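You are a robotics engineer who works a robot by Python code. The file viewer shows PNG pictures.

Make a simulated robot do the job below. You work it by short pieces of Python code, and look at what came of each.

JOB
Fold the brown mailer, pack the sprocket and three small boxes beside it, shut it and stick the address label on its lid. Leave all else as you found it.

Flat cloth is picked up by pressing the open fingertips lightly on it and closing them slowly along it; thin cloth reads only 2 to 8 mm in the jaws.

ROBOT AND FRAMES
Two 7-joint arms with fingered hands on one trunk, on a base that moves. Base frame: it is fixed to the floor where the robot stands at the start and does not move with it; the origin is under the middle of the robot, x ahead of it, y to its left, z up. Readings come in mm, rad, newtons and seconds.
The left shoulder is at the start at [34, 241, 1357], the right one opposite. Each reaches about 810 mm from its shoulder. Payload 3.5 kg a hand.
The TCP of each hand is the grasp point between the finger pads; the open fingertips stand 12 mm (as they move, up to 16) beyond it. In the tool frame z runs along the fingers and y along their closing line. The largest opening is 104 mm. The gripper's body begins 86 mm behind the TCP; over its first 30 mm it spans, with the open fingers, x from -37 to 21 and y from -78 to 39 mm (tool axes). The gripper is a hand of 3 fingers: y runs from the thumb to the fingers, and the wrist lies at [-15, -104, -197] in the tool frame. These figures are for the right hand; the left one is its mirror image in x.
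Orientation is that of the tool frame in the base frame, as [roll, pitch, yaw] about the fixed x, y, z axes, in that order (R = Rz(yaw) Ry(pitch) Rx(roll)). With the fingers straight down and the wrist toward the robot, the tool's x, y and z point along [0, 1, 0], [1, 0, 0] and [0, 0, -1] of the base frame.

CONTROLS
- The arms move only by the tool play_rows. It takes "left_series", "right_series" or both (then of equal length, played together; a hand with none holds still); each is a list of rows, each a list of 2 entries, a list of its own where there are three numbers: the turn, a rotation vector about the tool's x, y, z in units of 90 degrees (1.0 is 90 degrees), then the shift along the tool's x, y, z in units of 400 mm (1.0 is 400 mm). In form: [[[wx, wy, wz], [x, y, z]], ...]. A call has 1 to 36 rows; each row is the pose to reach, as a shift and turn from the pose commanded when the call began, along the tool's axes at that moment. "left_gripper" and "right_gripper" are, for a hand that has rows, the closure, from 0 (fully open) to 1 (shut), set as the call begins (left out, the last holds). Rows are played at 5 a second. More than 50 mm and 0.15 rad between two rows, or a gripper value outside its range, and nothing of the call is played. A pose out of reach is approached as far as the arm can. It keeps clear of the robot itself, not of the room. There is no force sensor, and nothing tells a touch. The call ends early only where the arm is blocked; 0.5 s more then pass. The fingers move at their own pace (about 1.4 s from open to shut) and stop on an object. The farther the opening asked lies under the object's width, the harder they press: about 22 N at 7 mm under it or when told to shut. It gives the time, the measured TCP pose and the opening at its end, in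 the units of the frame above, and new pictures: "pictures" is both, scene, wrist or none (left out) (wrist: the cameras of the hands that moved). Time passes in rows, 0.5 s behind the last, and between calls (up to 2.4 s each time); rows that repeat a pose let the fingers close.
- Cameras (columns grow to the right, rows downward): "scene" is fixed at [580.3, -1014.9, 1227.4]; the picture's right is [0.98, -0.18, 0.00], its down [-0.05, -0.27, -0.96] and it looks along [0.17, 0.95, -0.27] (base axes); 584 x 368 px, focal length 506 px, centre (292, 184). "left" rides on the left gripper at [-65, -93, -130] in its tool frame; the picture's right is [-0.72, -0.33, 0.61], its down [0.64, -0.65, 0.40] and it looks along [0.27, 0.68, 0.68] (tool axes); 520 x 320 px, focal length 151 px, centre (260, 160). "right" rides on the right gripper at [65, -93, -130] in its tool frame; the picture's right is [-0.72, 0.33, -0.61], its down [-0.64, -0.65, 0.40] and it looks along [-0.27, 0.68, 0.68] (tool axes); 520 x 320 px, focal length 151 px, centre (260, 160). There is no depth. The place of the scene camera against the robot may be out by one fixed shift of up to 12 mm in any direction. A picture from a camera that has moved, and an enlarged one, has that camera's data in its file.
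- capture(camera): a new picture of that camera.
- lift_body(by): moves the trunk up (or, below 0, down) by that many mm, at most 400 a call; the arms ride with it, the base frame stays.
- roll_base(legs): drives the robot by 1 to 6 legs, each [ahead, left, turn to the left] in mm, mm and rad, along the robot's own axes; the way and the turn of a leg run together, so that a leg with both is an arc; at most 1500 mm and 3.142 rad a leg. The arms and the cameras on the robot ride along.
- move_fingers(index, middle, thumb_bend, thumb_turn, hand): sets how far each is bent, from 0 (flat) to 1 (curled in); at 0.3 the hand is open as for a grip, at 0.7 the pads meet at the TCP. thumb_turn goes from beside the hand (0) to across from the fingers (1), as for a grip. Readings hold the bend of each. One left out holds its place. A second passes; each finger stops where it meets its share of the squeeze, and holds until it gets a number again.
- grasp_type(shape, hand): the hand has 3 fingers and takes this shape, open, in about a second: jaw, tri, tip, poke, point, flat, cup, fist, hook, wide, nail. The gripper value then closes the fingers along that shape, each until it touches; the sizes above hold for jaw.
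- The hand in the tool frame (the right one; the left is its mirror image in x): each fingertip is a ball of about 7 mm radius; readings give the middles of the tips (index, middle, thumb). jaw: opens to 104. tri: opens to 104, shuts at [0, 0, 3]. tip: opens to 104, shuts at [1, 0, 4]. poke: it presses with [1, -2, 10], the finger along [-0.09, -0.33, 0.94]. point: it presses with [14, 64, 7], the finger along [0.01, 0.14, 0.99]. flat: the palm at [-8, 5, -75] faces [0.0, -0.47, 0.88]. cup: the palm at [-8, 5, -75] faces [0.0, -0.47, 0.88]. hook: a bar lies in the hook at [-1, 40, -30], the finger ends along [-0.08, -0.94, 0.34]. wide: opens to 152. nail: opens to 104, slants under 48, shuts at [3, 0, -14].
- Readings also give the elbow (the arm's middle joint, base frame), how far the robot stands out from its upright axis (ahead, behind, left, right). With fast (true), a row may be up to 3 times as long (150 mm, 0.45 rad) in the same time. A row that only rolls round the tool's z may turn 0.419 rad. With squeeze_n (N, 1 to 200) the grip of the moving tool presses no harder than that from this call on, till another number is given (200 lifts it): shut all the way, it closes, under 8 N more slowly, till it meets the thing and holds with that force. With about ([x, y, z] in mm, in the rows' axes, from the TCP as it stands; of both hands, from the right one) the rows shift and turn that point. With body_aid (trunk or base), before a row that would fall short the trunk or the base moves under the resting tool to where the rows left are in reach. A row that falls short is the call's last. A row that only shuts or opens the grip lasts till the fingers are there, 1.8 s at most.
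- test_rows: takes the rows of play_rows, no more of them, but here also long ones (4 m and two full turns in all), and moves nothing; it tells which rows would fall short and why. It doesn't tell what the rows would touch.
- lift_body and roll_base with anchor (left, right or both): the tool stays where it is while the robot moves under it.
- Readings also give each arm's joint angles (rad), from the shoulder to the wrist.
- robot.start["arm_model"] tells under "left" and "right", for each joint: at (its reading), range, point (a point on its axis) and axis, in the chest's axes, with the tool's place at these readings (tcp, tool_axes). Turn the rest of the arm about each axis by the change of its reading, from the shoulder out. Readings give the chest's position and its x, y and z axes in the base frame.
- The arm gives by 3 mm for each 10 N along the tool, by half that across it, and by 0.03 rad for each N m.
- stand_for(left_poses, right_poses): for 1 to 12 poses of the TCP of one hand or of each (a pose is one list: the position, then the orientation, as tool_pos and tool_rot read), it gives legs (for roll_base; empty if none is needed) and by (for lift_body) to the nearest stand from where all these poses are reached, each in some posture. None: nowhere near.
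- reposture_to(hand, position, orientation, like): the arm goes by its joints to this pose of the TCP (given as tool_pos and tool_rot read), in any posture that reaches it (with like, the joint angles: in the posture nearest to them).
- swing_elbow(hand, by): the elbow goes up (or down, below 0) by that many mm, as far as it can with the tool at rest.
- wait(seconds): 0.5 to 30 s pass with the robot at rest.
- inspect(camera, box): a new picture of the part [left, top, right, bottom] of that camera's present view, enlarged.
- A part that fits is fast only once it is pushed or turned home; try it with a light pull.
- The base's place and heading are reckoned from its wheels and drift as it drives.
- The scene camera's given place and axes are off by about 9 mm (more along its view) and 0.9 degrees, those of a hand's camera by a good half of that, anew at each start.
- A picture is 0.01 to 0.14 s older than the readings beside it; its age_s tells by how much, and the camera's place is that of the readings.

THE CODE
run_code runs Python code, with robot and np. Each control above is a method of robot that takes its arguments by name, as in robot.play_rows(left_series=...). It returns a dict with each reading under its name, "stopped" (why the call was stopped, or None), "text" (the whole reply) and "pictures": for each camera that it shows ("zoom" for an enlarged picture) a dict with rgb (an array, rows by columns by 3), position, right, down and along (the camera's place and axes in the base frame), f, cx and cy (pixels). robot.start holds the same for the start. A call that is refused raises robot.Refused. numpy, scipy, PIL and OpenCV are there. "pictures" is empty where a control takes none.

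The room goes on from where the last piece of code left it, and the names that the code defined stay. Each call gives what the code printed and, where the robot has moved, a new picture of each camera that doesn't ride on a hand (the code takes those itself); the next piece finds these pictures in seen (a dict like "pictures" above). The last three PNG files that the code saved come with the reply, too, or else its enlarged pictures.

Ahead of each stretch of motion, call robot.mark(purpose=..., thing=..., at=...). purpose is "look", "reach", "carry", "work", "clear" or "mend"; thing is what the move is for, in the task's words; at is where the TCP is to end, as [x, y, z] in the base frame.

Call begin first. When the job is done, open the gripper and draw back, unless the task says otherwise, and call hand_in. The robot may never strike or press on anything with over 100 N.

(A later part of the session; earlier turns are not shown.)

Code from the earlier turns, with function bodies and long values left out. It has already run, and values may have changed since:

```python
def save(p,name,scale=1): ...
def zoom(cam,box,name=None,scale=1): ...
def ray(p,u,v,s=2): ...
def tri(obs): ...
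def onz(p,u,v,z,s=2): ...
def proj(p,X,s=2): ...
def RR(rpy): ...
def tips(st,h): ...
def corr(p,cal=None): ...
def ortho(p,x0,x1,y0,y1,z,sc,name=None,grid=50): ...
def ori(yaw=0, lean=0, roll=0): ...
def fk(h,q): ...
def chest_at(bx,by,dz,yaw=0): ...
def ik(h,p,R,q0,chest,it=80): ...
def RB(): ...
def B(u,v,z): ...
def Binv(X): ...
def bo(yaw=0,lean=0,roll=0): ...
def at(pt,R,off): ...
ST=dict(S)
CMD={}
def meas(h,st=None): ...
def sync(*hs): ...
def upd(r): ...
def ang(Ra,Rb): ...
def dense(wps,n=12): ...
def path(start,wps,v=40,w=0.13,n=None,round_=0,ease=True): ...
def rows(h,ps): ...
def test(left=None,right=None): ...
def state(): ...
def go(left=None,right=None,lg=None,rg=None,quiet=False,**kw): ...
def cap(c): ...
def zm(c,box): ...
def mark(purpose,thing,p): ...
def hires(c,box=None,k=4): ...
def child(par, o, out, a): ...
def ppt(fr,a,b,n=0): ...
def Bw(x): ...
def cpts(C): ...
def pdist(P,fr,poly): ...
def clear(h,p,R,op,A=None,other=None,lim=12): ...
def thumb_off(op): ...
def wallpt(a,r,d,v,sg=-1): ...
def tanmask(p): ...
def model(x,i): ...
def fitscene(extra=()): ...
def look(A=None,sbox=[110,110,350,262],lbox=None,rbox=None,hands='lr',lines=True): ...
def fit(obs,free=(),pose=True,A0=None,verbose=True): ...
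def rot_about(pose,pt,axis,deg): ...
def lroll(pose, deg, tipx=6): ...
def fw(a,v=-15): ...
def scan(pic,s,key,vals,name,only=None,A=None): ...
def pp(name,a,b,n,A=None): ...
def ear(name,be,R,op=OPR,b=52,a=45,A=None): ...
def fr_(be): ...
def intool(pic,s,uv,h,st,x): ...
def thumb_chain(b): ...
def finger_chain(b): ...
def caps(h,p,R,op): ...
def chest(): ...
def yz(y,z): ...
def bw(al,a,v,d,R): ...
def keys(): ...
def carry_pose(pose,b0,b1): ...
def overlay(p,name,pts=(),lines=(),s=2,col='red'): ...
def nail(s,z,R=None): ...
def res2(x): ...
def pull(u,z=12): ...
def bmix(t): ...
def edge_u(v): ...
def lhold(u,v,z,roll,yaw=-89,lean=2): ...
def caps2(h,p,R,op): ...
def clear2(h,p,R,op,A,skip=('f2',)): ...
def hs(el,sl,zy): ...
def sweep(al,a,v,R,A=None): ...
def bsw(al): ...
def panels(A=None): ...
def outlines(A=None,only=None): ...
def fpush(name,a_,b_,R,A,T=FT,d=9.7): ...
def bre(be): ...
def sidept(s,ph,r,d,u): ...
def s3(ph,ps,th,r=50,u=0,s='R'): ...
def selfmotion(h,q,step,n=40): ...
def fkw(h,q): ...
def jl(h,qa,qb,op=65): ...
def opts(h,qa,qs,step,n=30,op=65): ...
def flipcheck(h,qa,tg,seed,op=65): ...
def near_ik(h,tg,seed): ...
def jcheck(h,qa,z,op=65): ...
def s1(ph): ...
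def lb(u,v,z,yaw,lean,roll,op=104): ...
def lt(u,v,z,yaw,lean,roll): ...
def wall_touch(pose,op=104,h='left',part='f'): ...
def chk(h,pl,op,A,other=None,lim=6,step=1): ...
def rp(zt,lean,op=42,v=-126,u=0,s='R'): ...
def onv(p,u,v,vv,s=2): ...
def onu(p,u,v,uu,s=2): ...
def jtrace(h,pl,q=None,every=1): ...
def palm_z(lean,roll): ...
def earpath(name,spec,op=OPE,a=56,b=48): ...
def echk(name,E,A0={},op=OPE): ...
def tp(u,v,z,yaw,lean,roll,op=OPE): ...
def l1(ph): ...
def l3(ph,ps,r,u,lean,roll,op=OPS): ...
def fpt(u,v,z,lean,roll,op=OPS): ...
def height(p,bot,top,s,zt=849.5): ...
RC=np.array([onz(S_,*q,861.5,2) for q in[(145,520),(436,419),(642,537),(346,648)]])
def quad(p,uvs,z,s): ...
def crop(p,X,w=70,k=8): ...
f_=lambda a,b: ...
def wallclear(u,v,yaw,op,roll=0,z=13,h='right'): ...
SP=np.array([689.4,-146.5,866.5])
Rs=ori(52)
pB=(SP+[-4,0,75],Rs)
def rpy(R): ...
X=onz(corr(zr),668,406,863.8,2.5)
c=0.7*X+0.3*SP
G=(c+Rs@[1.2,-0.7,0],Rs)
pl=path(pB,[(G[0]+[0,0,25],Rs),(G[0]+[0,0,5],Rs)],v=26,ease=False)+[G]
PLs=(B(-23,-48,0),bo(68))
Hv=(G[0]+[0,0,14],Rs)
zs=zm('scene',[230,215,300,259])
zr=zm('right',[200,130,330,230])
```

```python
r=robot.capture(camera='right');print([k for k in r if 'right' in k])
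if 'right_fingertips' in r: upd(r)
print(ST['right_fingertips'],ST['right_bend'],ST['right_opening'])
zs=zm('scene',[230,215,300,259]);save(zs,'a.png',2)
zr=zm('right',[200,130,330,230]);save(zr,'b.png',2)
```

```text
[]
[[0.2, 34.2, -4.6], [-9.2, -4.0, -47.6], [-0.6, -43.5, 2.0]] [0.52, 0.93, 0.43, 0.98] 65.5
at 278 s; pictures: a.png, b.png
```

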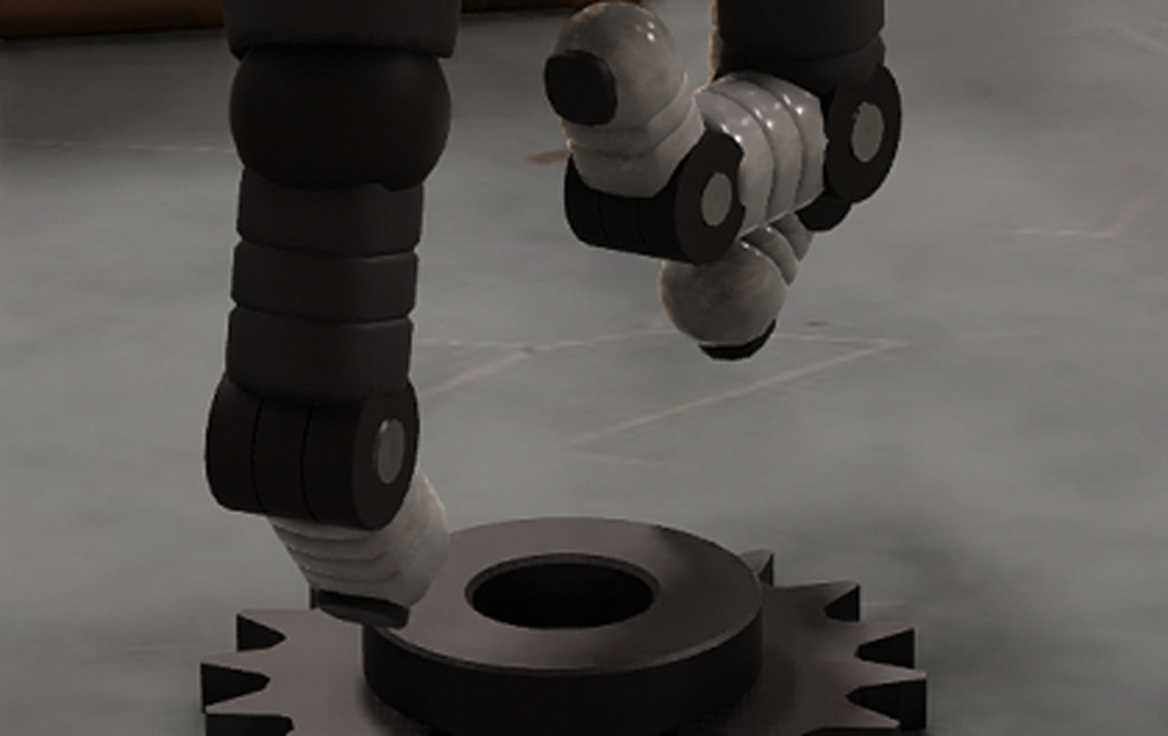

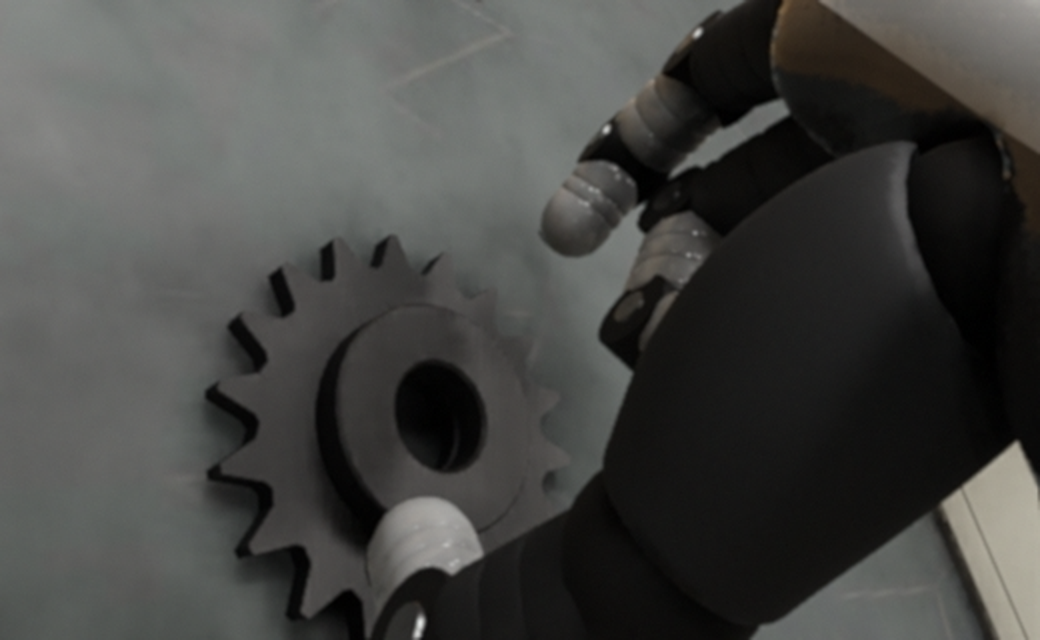

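```python
T3=np.array([[42.1,-328.7],[54.1,-340.5],[9.6,-376.3]]);cc=np.linalg.solve(2*(T3[1:]-T3[0]),(T3[1:]**2).sum(1)-(T3[0]**2).sum());cw=B(*cc,0);print(cw,np.linalg.norm(T3-cc,axis=1))
X=onz(corr(zr),441,415,863.8,2);print(X)
c=np.r_[(cw[:2]+X[:2])/2,855.8];Gn=(c,Rs)
mark('mend','sprocket: grip anew with the nails',c)
go(right=[(c+[0,0,d],Rs) for d in(13,5,0)]);print(ST['right_fingertips'],ST['right_bend'])
zs=zm('scene',[235,232,295,270]);save(zs,'a.png',2)
zr=zm('right',[215,135,320,215]);save(zr,'b.png',2)
```

```text
[ 687.9 -147.7  852.5] [29. 29. 29.]
[ 691.2 -148.5  863.8]
left box [-53.2 193.7 175.5] err [ 4.1 -1.5 -2. ] rot 0.1 open 37.0 tips [[-51.2, 168.1, 174.9], [-35.9, 173.0, 179.4], [-58.1, 217.3, 167.4]]
right box [  30.2 -353.9    3.1] err [-0.1  1.  -0.2] rot 0.1 open 50.4 tips [[50.4, -329.8, 15.1], [34.7, -362.8, 50.7], [9.2, -379.4, 16.4]]
[[-0.4, 31.5, -12.0], [-9.2, -4.0, -47.6], [0.0, -33.0, -13.3]] [0.58, 0.93, 0.38, 1.0]
at 279 s; pictures: scene, a.png, b.png
```

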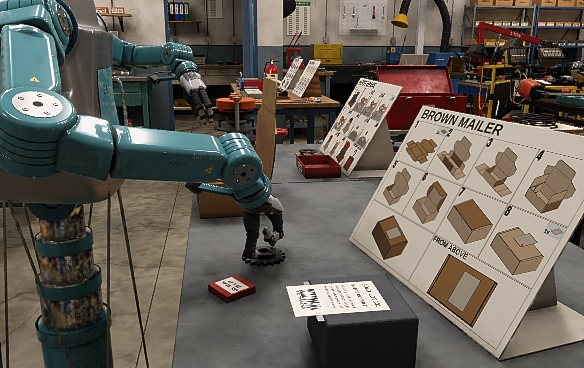

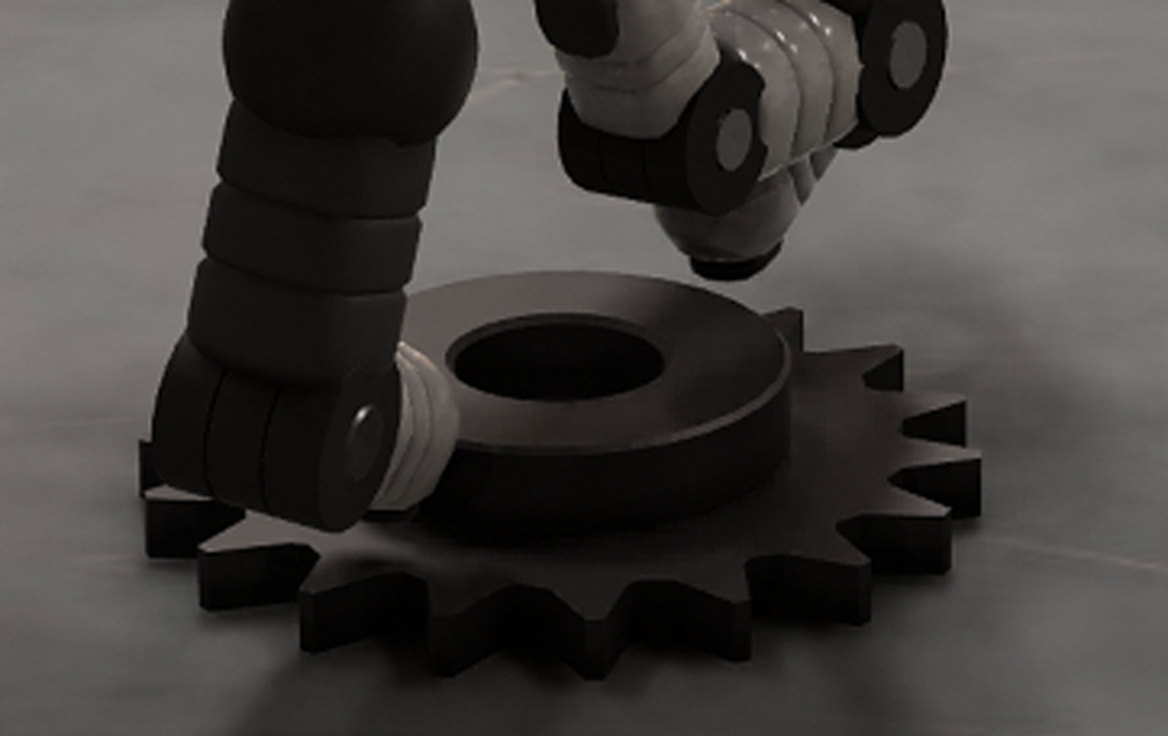

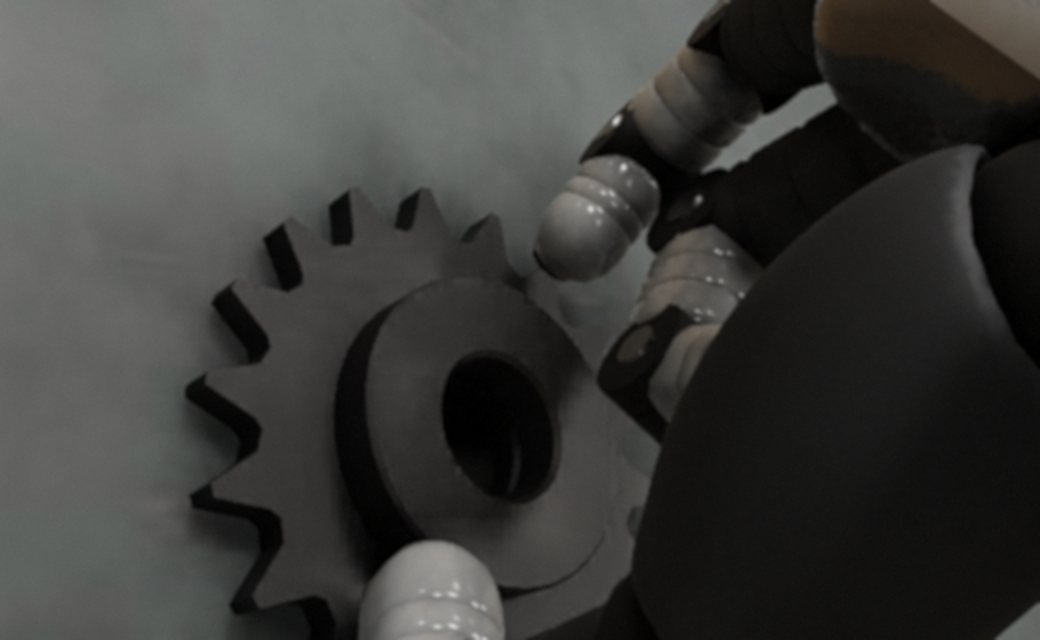

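```python
c2=c+[0,0,-7]+Rs@[0,0.3,0];Gn=(c2,Rs)
mark('mend','sprocket: grip anew with the nails',c2)
go(right=[(c2+[0,0,2],Rs),Gn]);print(ST['right_fingertips'])
zs=zm('scene',[235,232,295,270]);save(zs,'c.png',2)
go(right=[Gn,Gn],rg=1);print(ST['right_fingertips'],ST['right_bend'])
zs=zm('scene',[235,232,295,270]);save(zs,'a.png',2)
zr=zm('right',[215,135,320,215]);save(zr,'b.png',2)
```

```text
left box [-53.5 194.  175.5] err [ 3.8 -1.2 -2. ] rot 0.2 open 37.0 tips [[-51.6, 168.4, 174.9], [-36.2, 173.3, 179.4], [-58.4, 217.7, 167.4]]
right box [  29.4 -355.9    0. ] err [-1.  -1.3  3.7] rot 0.2 open 49.7 tips [[48.8, -330.2, 12.9], [33.9, -364.6, 47.6], [7.8, -380.8, 13.1]]
[[1.2, 32.1, -13.0], [-9.2, -4.0, -47.6], [0.9, -33.0, -13.1]]
left box [-53.3 193.5 175.5] err [ 4.  -1.7 -2. ] rot 0.2 open 37.0 tips [[-51.4, 167.9, 174.9], [-36.0, 172.8, 179.4], [-58.2, 217.1, 167.4]]
right box [  30.2 -354.6   -3.5] err [-0.3  0.   0.2] rot 0.2 open 39.0 tips [[44.5, -334.1, 9.9], [34.9, -363.1, 44.9], [11.8, -375.2, 11.4]]
[[1.8, 24.9, -13.4], [-9.2, -3.7, -48.4], [1.0, -27.6, -14.9]] [0.68, 0.94, 0.42, 1.0]
at 281 s; pictures: scene, c.png, a.png, b.png
```

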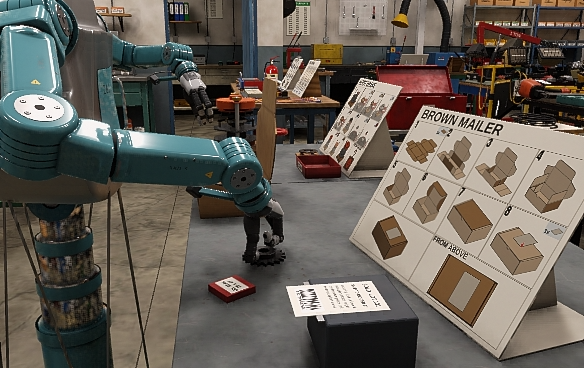

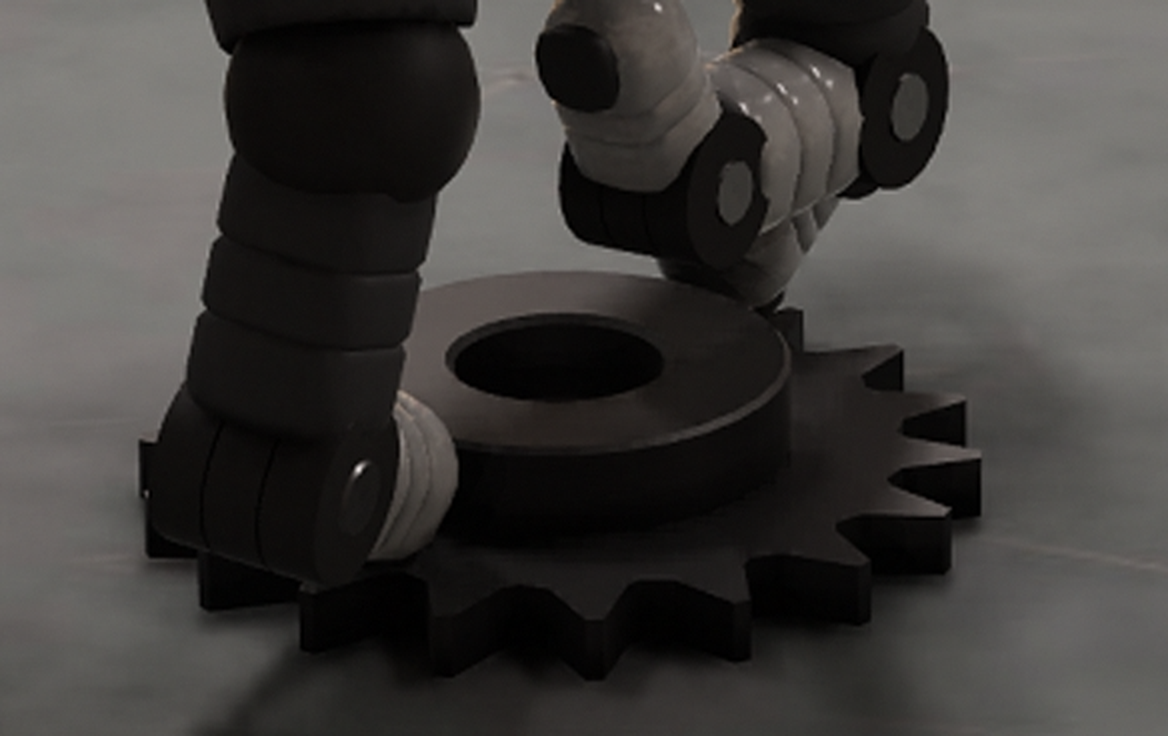

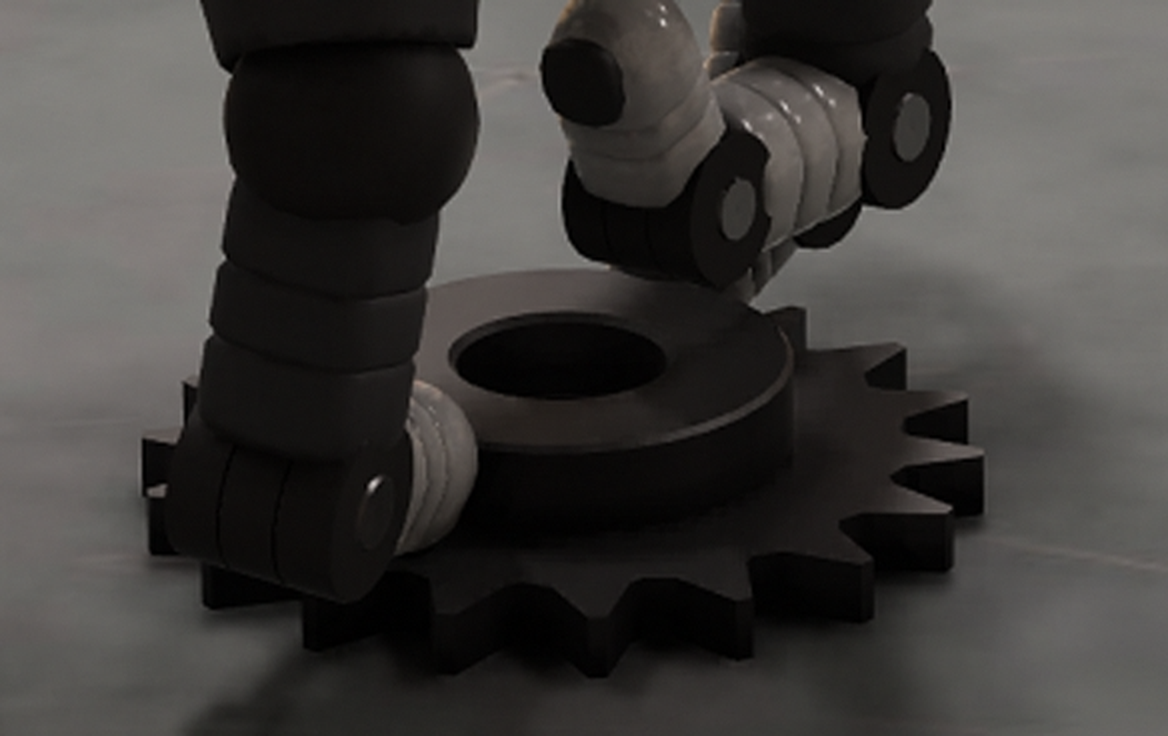

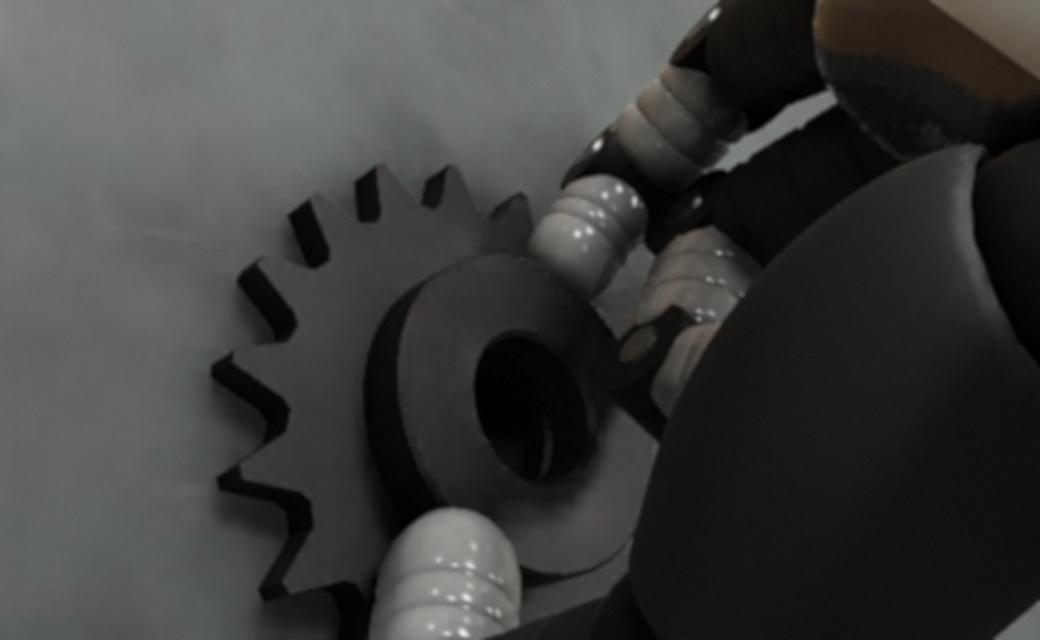

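```python
mark('carry','sprocket',B(-23,-48,0))
go(right=[(c2+[0,0,d],Rs) for d in(4,11,19)]);print(ST['right_fingertips'],ST['right_bend'])
zs=zm('scene',[235,226,295,270]);save(zs,'a.png',2)
zr=zm('right',[215,135,320,215]);save(zr,'b.png',2)
```

```text
left box [-53.1 193.7 175.5] err [ 4.2 -1.5 -2. ] rot 0.2 open 37.0 tips [[-51.1, 168.1, 174.9], [-35.8, 173.0, 179.4], [-58.0, 217.3, 167.4]]
right box [  31.2 -354.6   15.6] err [0.7 0.  0.3] rot 0.2 open 37.8 tips [[45.5, -334.2, 29.0], [35.3, -363.3, 72.8], [13.2, -375.8, 29.4]]
[[1.8, 24.9, -13.4], [-8.9, -4.2, -57.2], [0.4, -27.8, -13.8]] [0.67, 1.0, 0.43, 1.0]
at 282 s; pictures: scene, a.png, b.png
```

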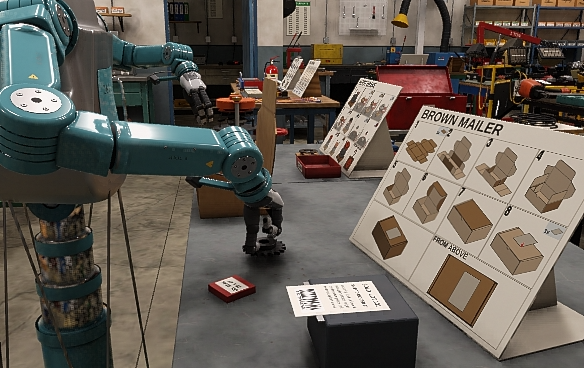

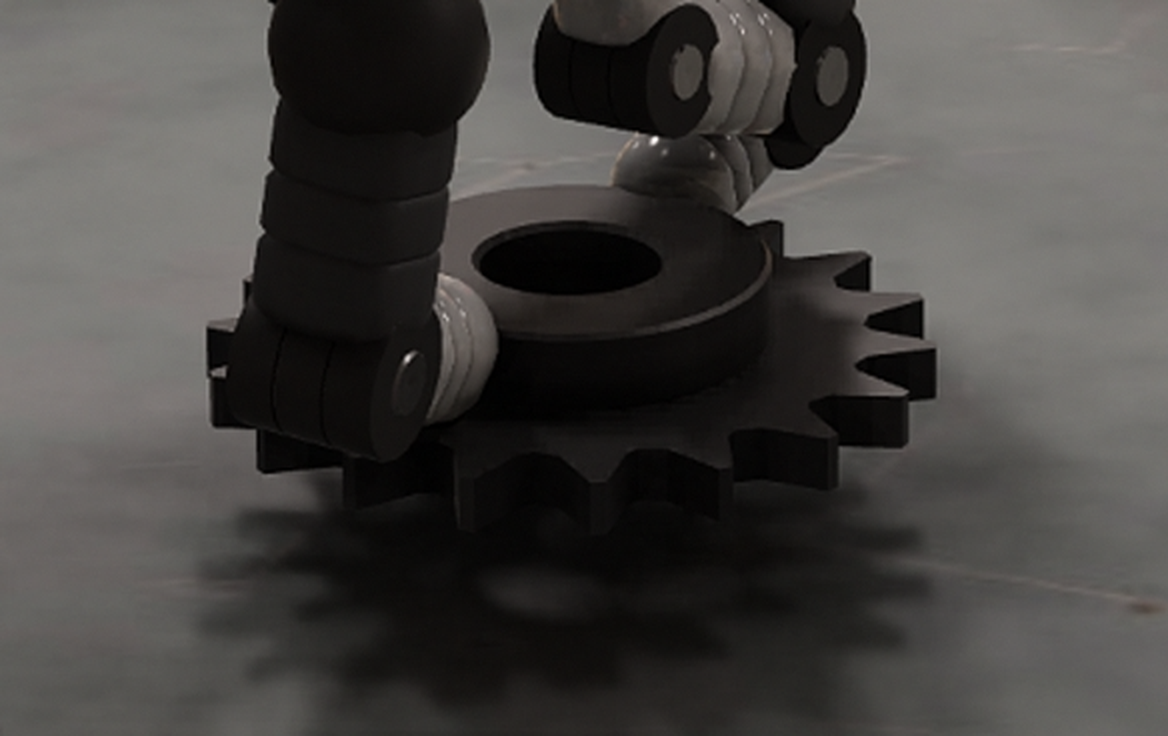

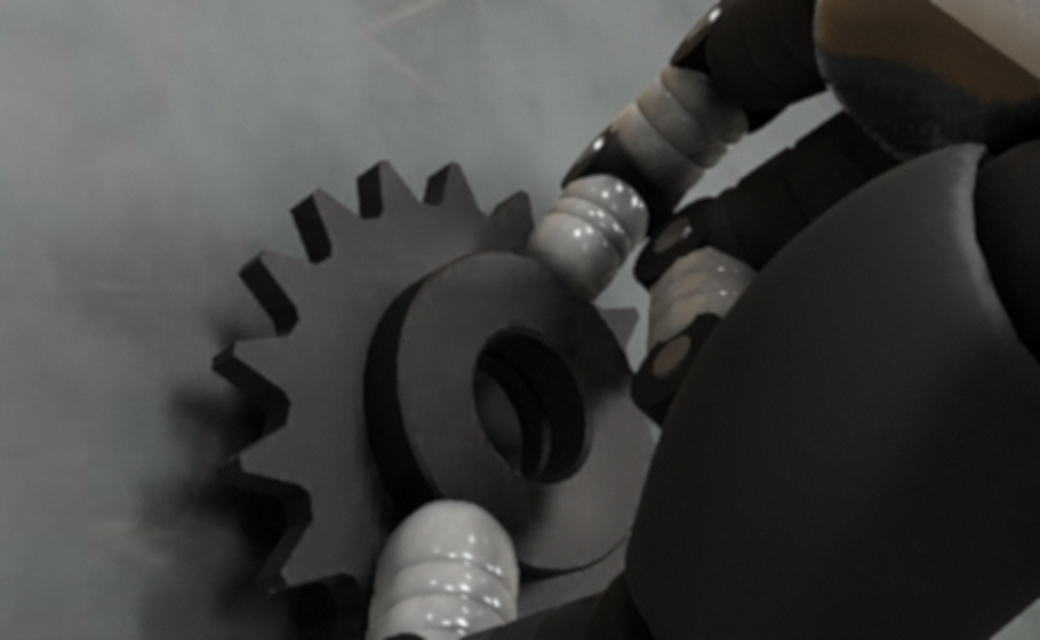

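```python
Rp=bo(58);cp=B(-22,-47,0)-Rp@[1,-1.5,0];cp[2]=851.6
p0=CMD['right']
pr=path(p0,[(np.r_[p0[0][:2]+[-6,25],965],Rs),(np.r_[cp[:2],968],Rp),(cp+[0,0,30],Rp),(cp+[0,0,7],Rp)],round_=4,v=32)+[(cp,Rp)]
for ps in pr:
    b=Binv(ps[0])
    if -165<b[1]<-65: print(b.round())
test(right=pr)
mark('carry','sprocket',cp)
go(right=pr)
P=hires('left',[230,90,360,210],4);save(P,'a.png',2)
save(hires('right',[150,70,400,280],3),'b.png',1.4)
```

```text
[  -6. -138.  115.]
[ -11. -107.  115.]
[-15. -77. 115.]
every row is in reach
right fingertips at the last pose, as now bent (base frame): [[643.0, 182.0, 866.0], [638.0, 151.0, 910.0], [617.0, 136.0, 866.0]]
left box [-53.5 193.7 175.7] err [ 3.8 -1.5 -1.8] rot 0.2 open 37.0 tips [[-51.6, 168.1, 175.1], [-36.2, 173.0, 179.6], [-58.4, 217.4, 167.6]]
right box [-21.2 -45.1   0.4] err [-0.9  1.2  1.3] rot 0.3 open 38.0 tips [[-9.6, -23.1, 13.9], [-15.2, -52.6, 59.1], [-36.3, -68.5, 14.1]]
at 286 s; pictures: scene, a.png, b.png
```

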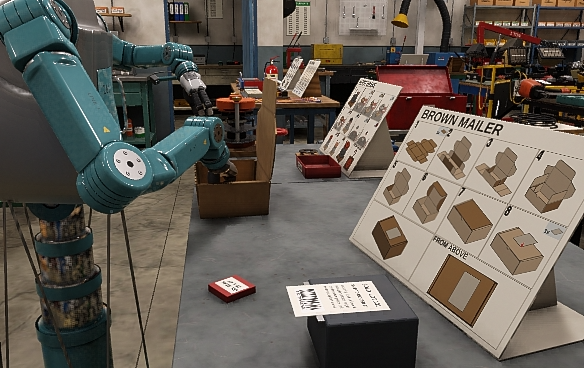

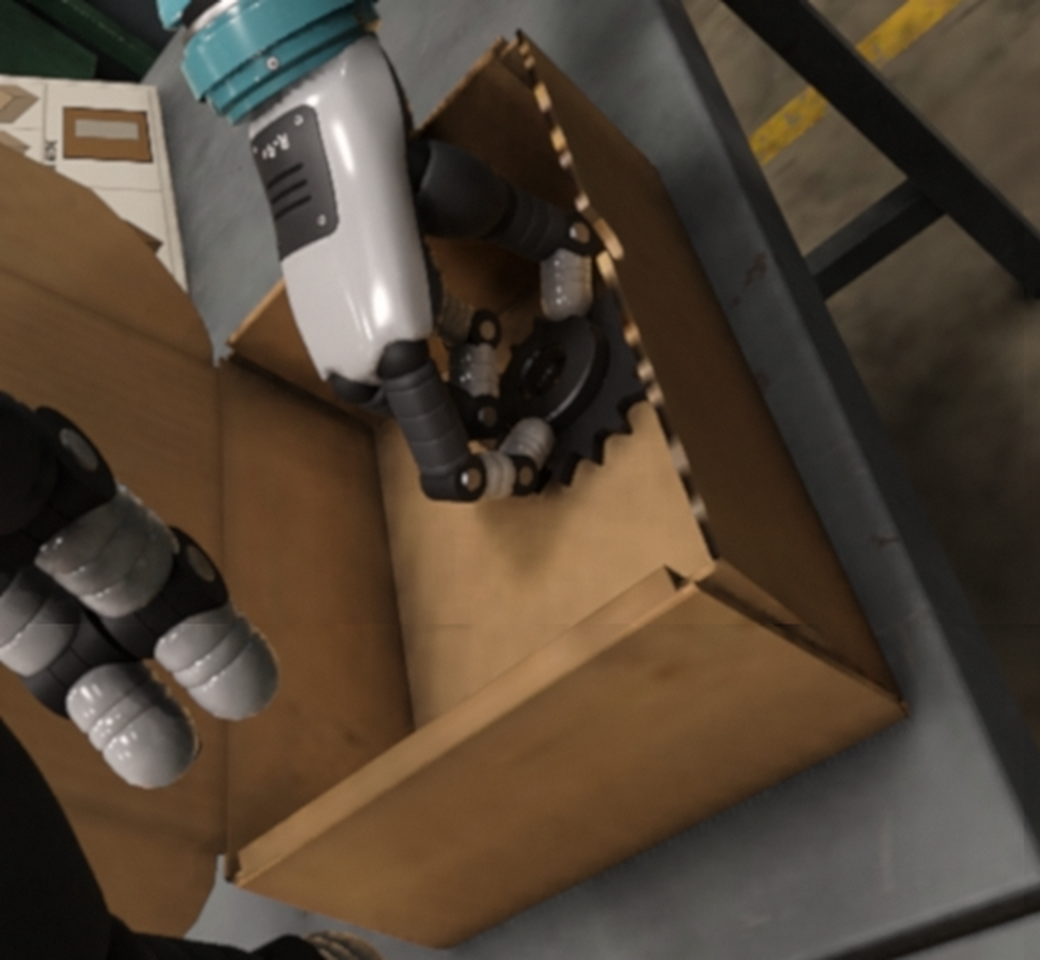

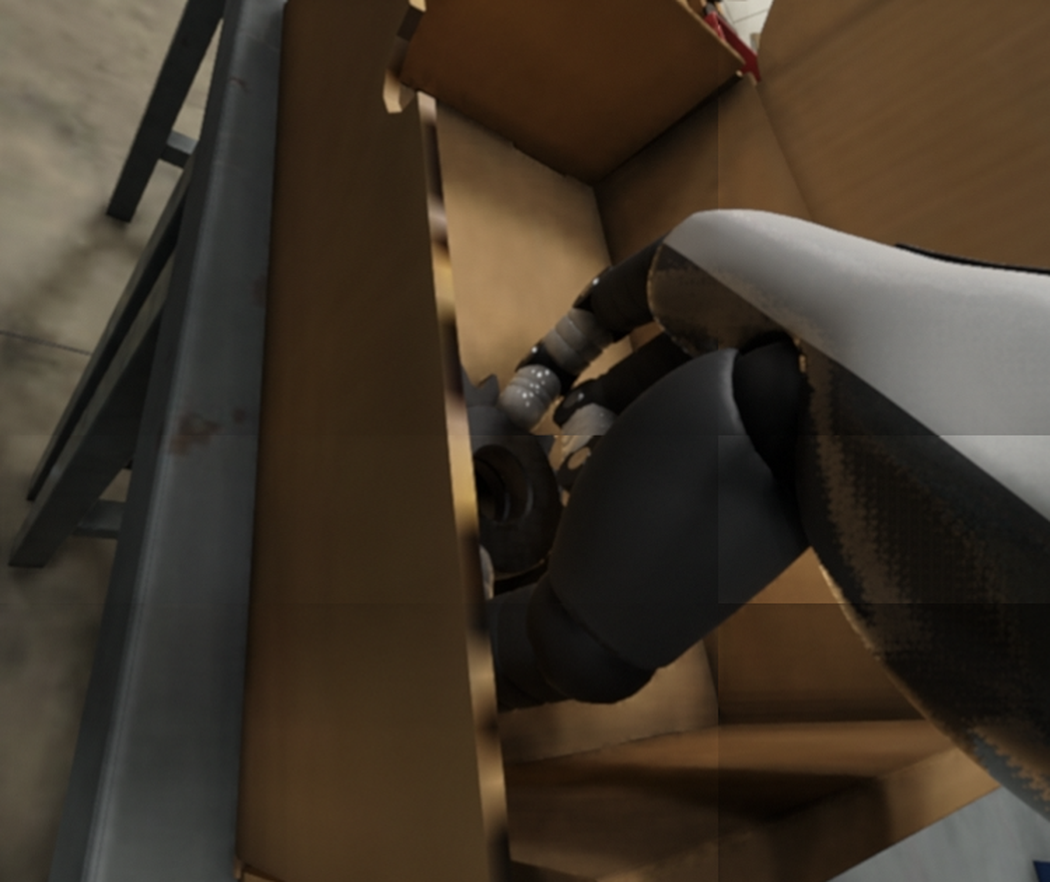

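```python
RD=np.array([621.8,-273.8,861.5]);Rr=ori(30.8)
p0=CMD['right'];hv=(RD+[0,0,70],Rr)
pr=path(p0,[(p0[0]+[0,2,105],Rp),(np.array([615,10,965.]),ori(50)),(hv[0]+[0,25,15],Rr),hv],round_=4,v=45)
test(right=pr);print(jtrace('right',pr)[-1].round(2))
mark('clear','sprocket',p0[0]+[0,0,100])
go(right=[p0],rg=1-47/104,quiet=True)
mark('reach','red box',RD)
go(right=pr)
upd(robot.grasp_type(shape='jaw',hand='right'));print(ST['right_fingertips'])
C=corr(cap('right'));u_=proj(C,RD,1)
zr=zm('right',[u_[0]-48,u_[1]-30,u_[0]+48,u_[1]+30]);overlay(corr(zr),'a.png',[],[np.r_[RC,RC[:1]]],s=2.5)
P=hires('left',[230,90,360,210],4);save(P,'b.png',2)
```

```text
every row is in reach
right fingertips at the last pose, as now bent (base frame): [[642.0, -259.0, 945.0], [624.0, -283.0, 990.0], [597.0, -287.0, 945.0]]
[ 0.5  1.8 -1.   1.8  2.3 -0.4 -0.9]
left box [-53.1 193.8 175.5] err [ 4.2 -1.4 -2. ] rot 0.1 open 37.0 tips [[-51.1, 168.2, 174.9], [-35.8, 173.1, 179.4], [-58.0, 217.4, 167.4]]
right box [ -41.4 -479.2   78.8] err [-1.2 -0.2 -0.2] rot 0.3 open 48.0 tips [[-16.0, -463.8, 93.8], [-40.2, -488.6, 125.2], [-67.5, -495.5, 92.9]]
[[5.9, 57.6, 3.2], [-10.9, 53.6, 4.8], [0.6, -58.7, 2.0]]
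at 292 s; pictures: scene, a.png, b.png
```

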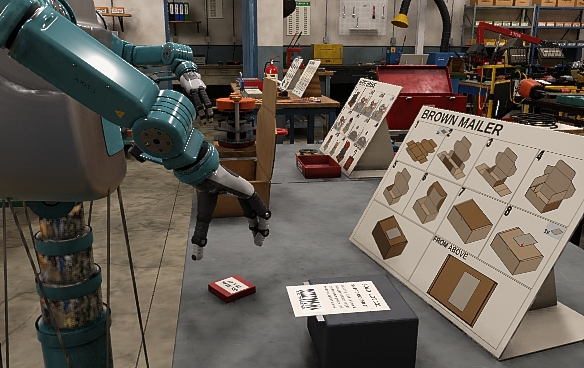

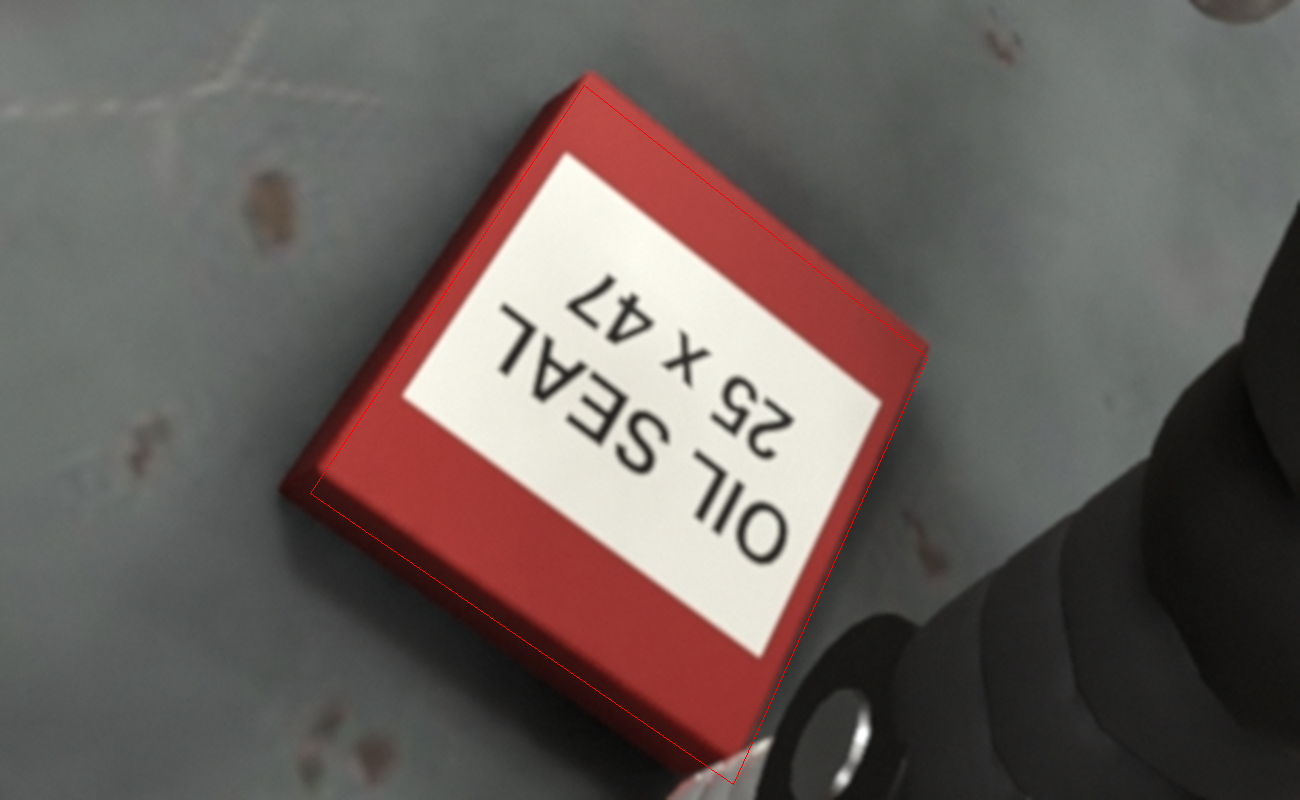

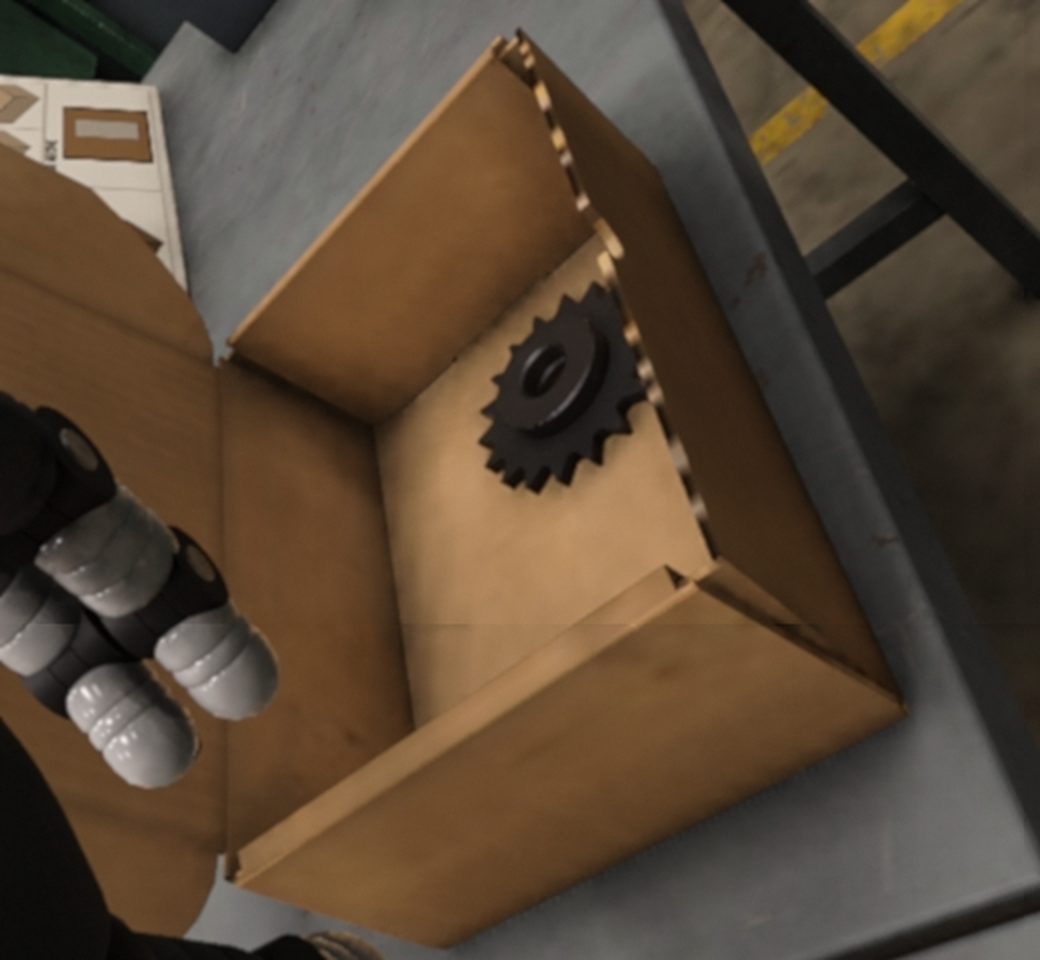

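```python
Q=quad(corr(zr),[(589,70),(930,347),(735,760),(319,467)],861,2.5)
print(Binv(onz(corr(P),545,368,866.7,2)))
c=np.r_[0.7*Q.mean(0)[:2]+0.3*RD[:2],862.0];Gr=(c+Rr@[1.2,0,0],Rr)
Rp=bo(90);cp=B(-29,41.5,0)+Rp@[1.2,0,0];cp[2]=865.0
pc=path(Gr,[(Gr[0]+[0,30,108],ori(38)),(np.array([622,90,972.]),ori(70)),(np.r_[cp[:2],972],Rp),(cp+[0,0,30],Rp),(cp+[0,0,7],Rp)],round_=4,v=42)+[(cp,Rp)]
chk('right',pc[-7:],60,{},other=('left',*meas('left'),36),lim=5)
pd=path(CMD['right'],[(Gr[0]+[0,0,5],Rr)],v=24)+[Gr]
test(right=pd+pc);print(jtrace('right',pd+pc)[-1].round(2))
mark('reach','red box',Gr[0])
go(right=pd,rg=1-68/104,quiet=True)
go(right=[Gr],rg=1);print(ST['right_fingertips'])
zs=zm('scene',[195,255,275,305]);save(zs,'a.png',2)
```

```text
[[632.1, -236.1], [659.1, -282.6], [613.4, -309.0], [586.4, -263.3]] c [ 622.8 -272.8  861. ] len [53.2 53.7 52.8 53.2] dir [  30.6  -59.8 -149.9  120.6]
[-21.  -46.5  14.2]
4 [-30.  41.  40.] {'L2': ('f', 3)}
5 [-30.  41.  19.] {'L2': ('f', 3)}
6 [-30.  41.  12.] {'base': ('t2', 1), 'L2': ('f', 3), 'table': ('t2', 4)}
every row is in reach
right fingertips at the last pose, as now bent (base frame): [[613.0, 305.0, 862.0], [630.0, 301.0, 860.0], [622.0, 188.0, 863.0]]
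[ 0.8  0.3 -1.1  1.7  1.  -1.1 -0.5]
left box [-53.1 193.8 175.5] err [ 4.2 -1.4 -2. ] rot 0.1 open 37.0 tips [[-51.1, 168.2, 174.9], [-35.8, 173.1, 179.4], [-58.0, 217.4, 167.4]]
right box [ -39.3 -476.7   11.1] err [0.7 0.6 1.6] rot 0.2 open 50.1 tips [[-16.8, -456.1, 6.9], [-7.3, -470.9, 7.4], [-70.0, -494.4, 8.2]]
[[6.7, 29.8, 4.2], [-10.8, 30.7, 3.7], [-0.2, -35.4, 2.9]]
at 294 s; pictures: scene, a.png
```

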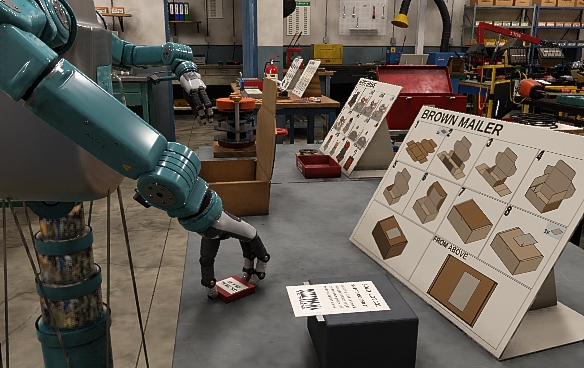

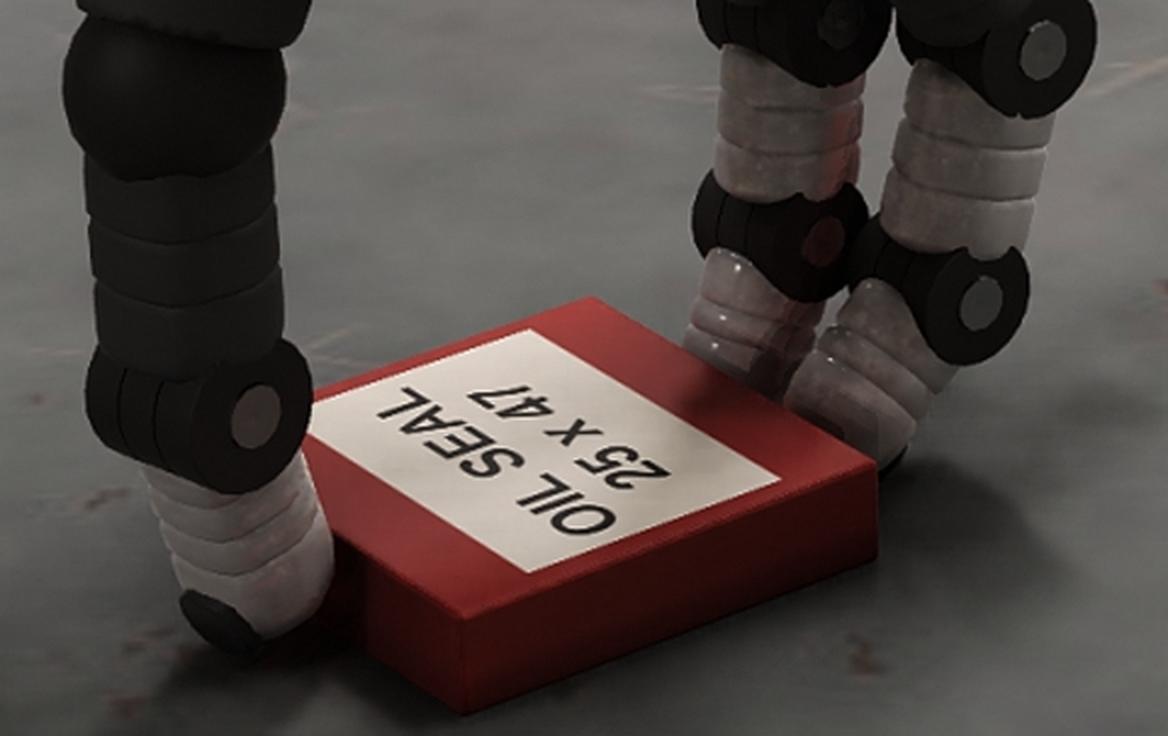

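```python
cp=B(-29,42.5,0)+Rp@[1.2,0,0];cp[2]=865.5
pc=path(Gr,[(Gr[0]+[0,0,25],Rr),(Gr[0]+[0,45,112],ori(38)),(np.array([622,90,974.]),ori(70)),(np.r_[cp[:2],974],Rp),(cp+[0,0,30],Rp),(cp+[0,0,7],Rp)],round_=4,v=42)+[(cp,Rp)]
mark('carry','red box',cp)
go(right=pc);print(ST['right_fingertips'])
P=hires('left',[230,90,360,210],4);save(P,'a.png',2)
save(hires('right',[150,70,400,280],3),'b.png',1.4)
```

```text
left box [-53.2 193.9 175.5] err [ 4.1 -1.3 -2. ] rot 0.2 open 37.0 tips [[-51.2, 168.3, 174.9], [-35.9, 173.2, 179.4], [-58.1, 217.5, 167.4]]
right box [-30.3  43.7  12.2] err [-0.1  1.2 -0.8] rot 0.2 open 43.9 tips [[-37.0, 73.6, 8.1], [-19.3, 72.9, 8.1], [-30.8, 10.8, 9.1]]
[[6.7, 29.8, 4.2], [-11.0, 29.2, 4.2], [0.5, -32.9, 3.0]]
at 298 s; pictures: scene, a.png, b.png
```

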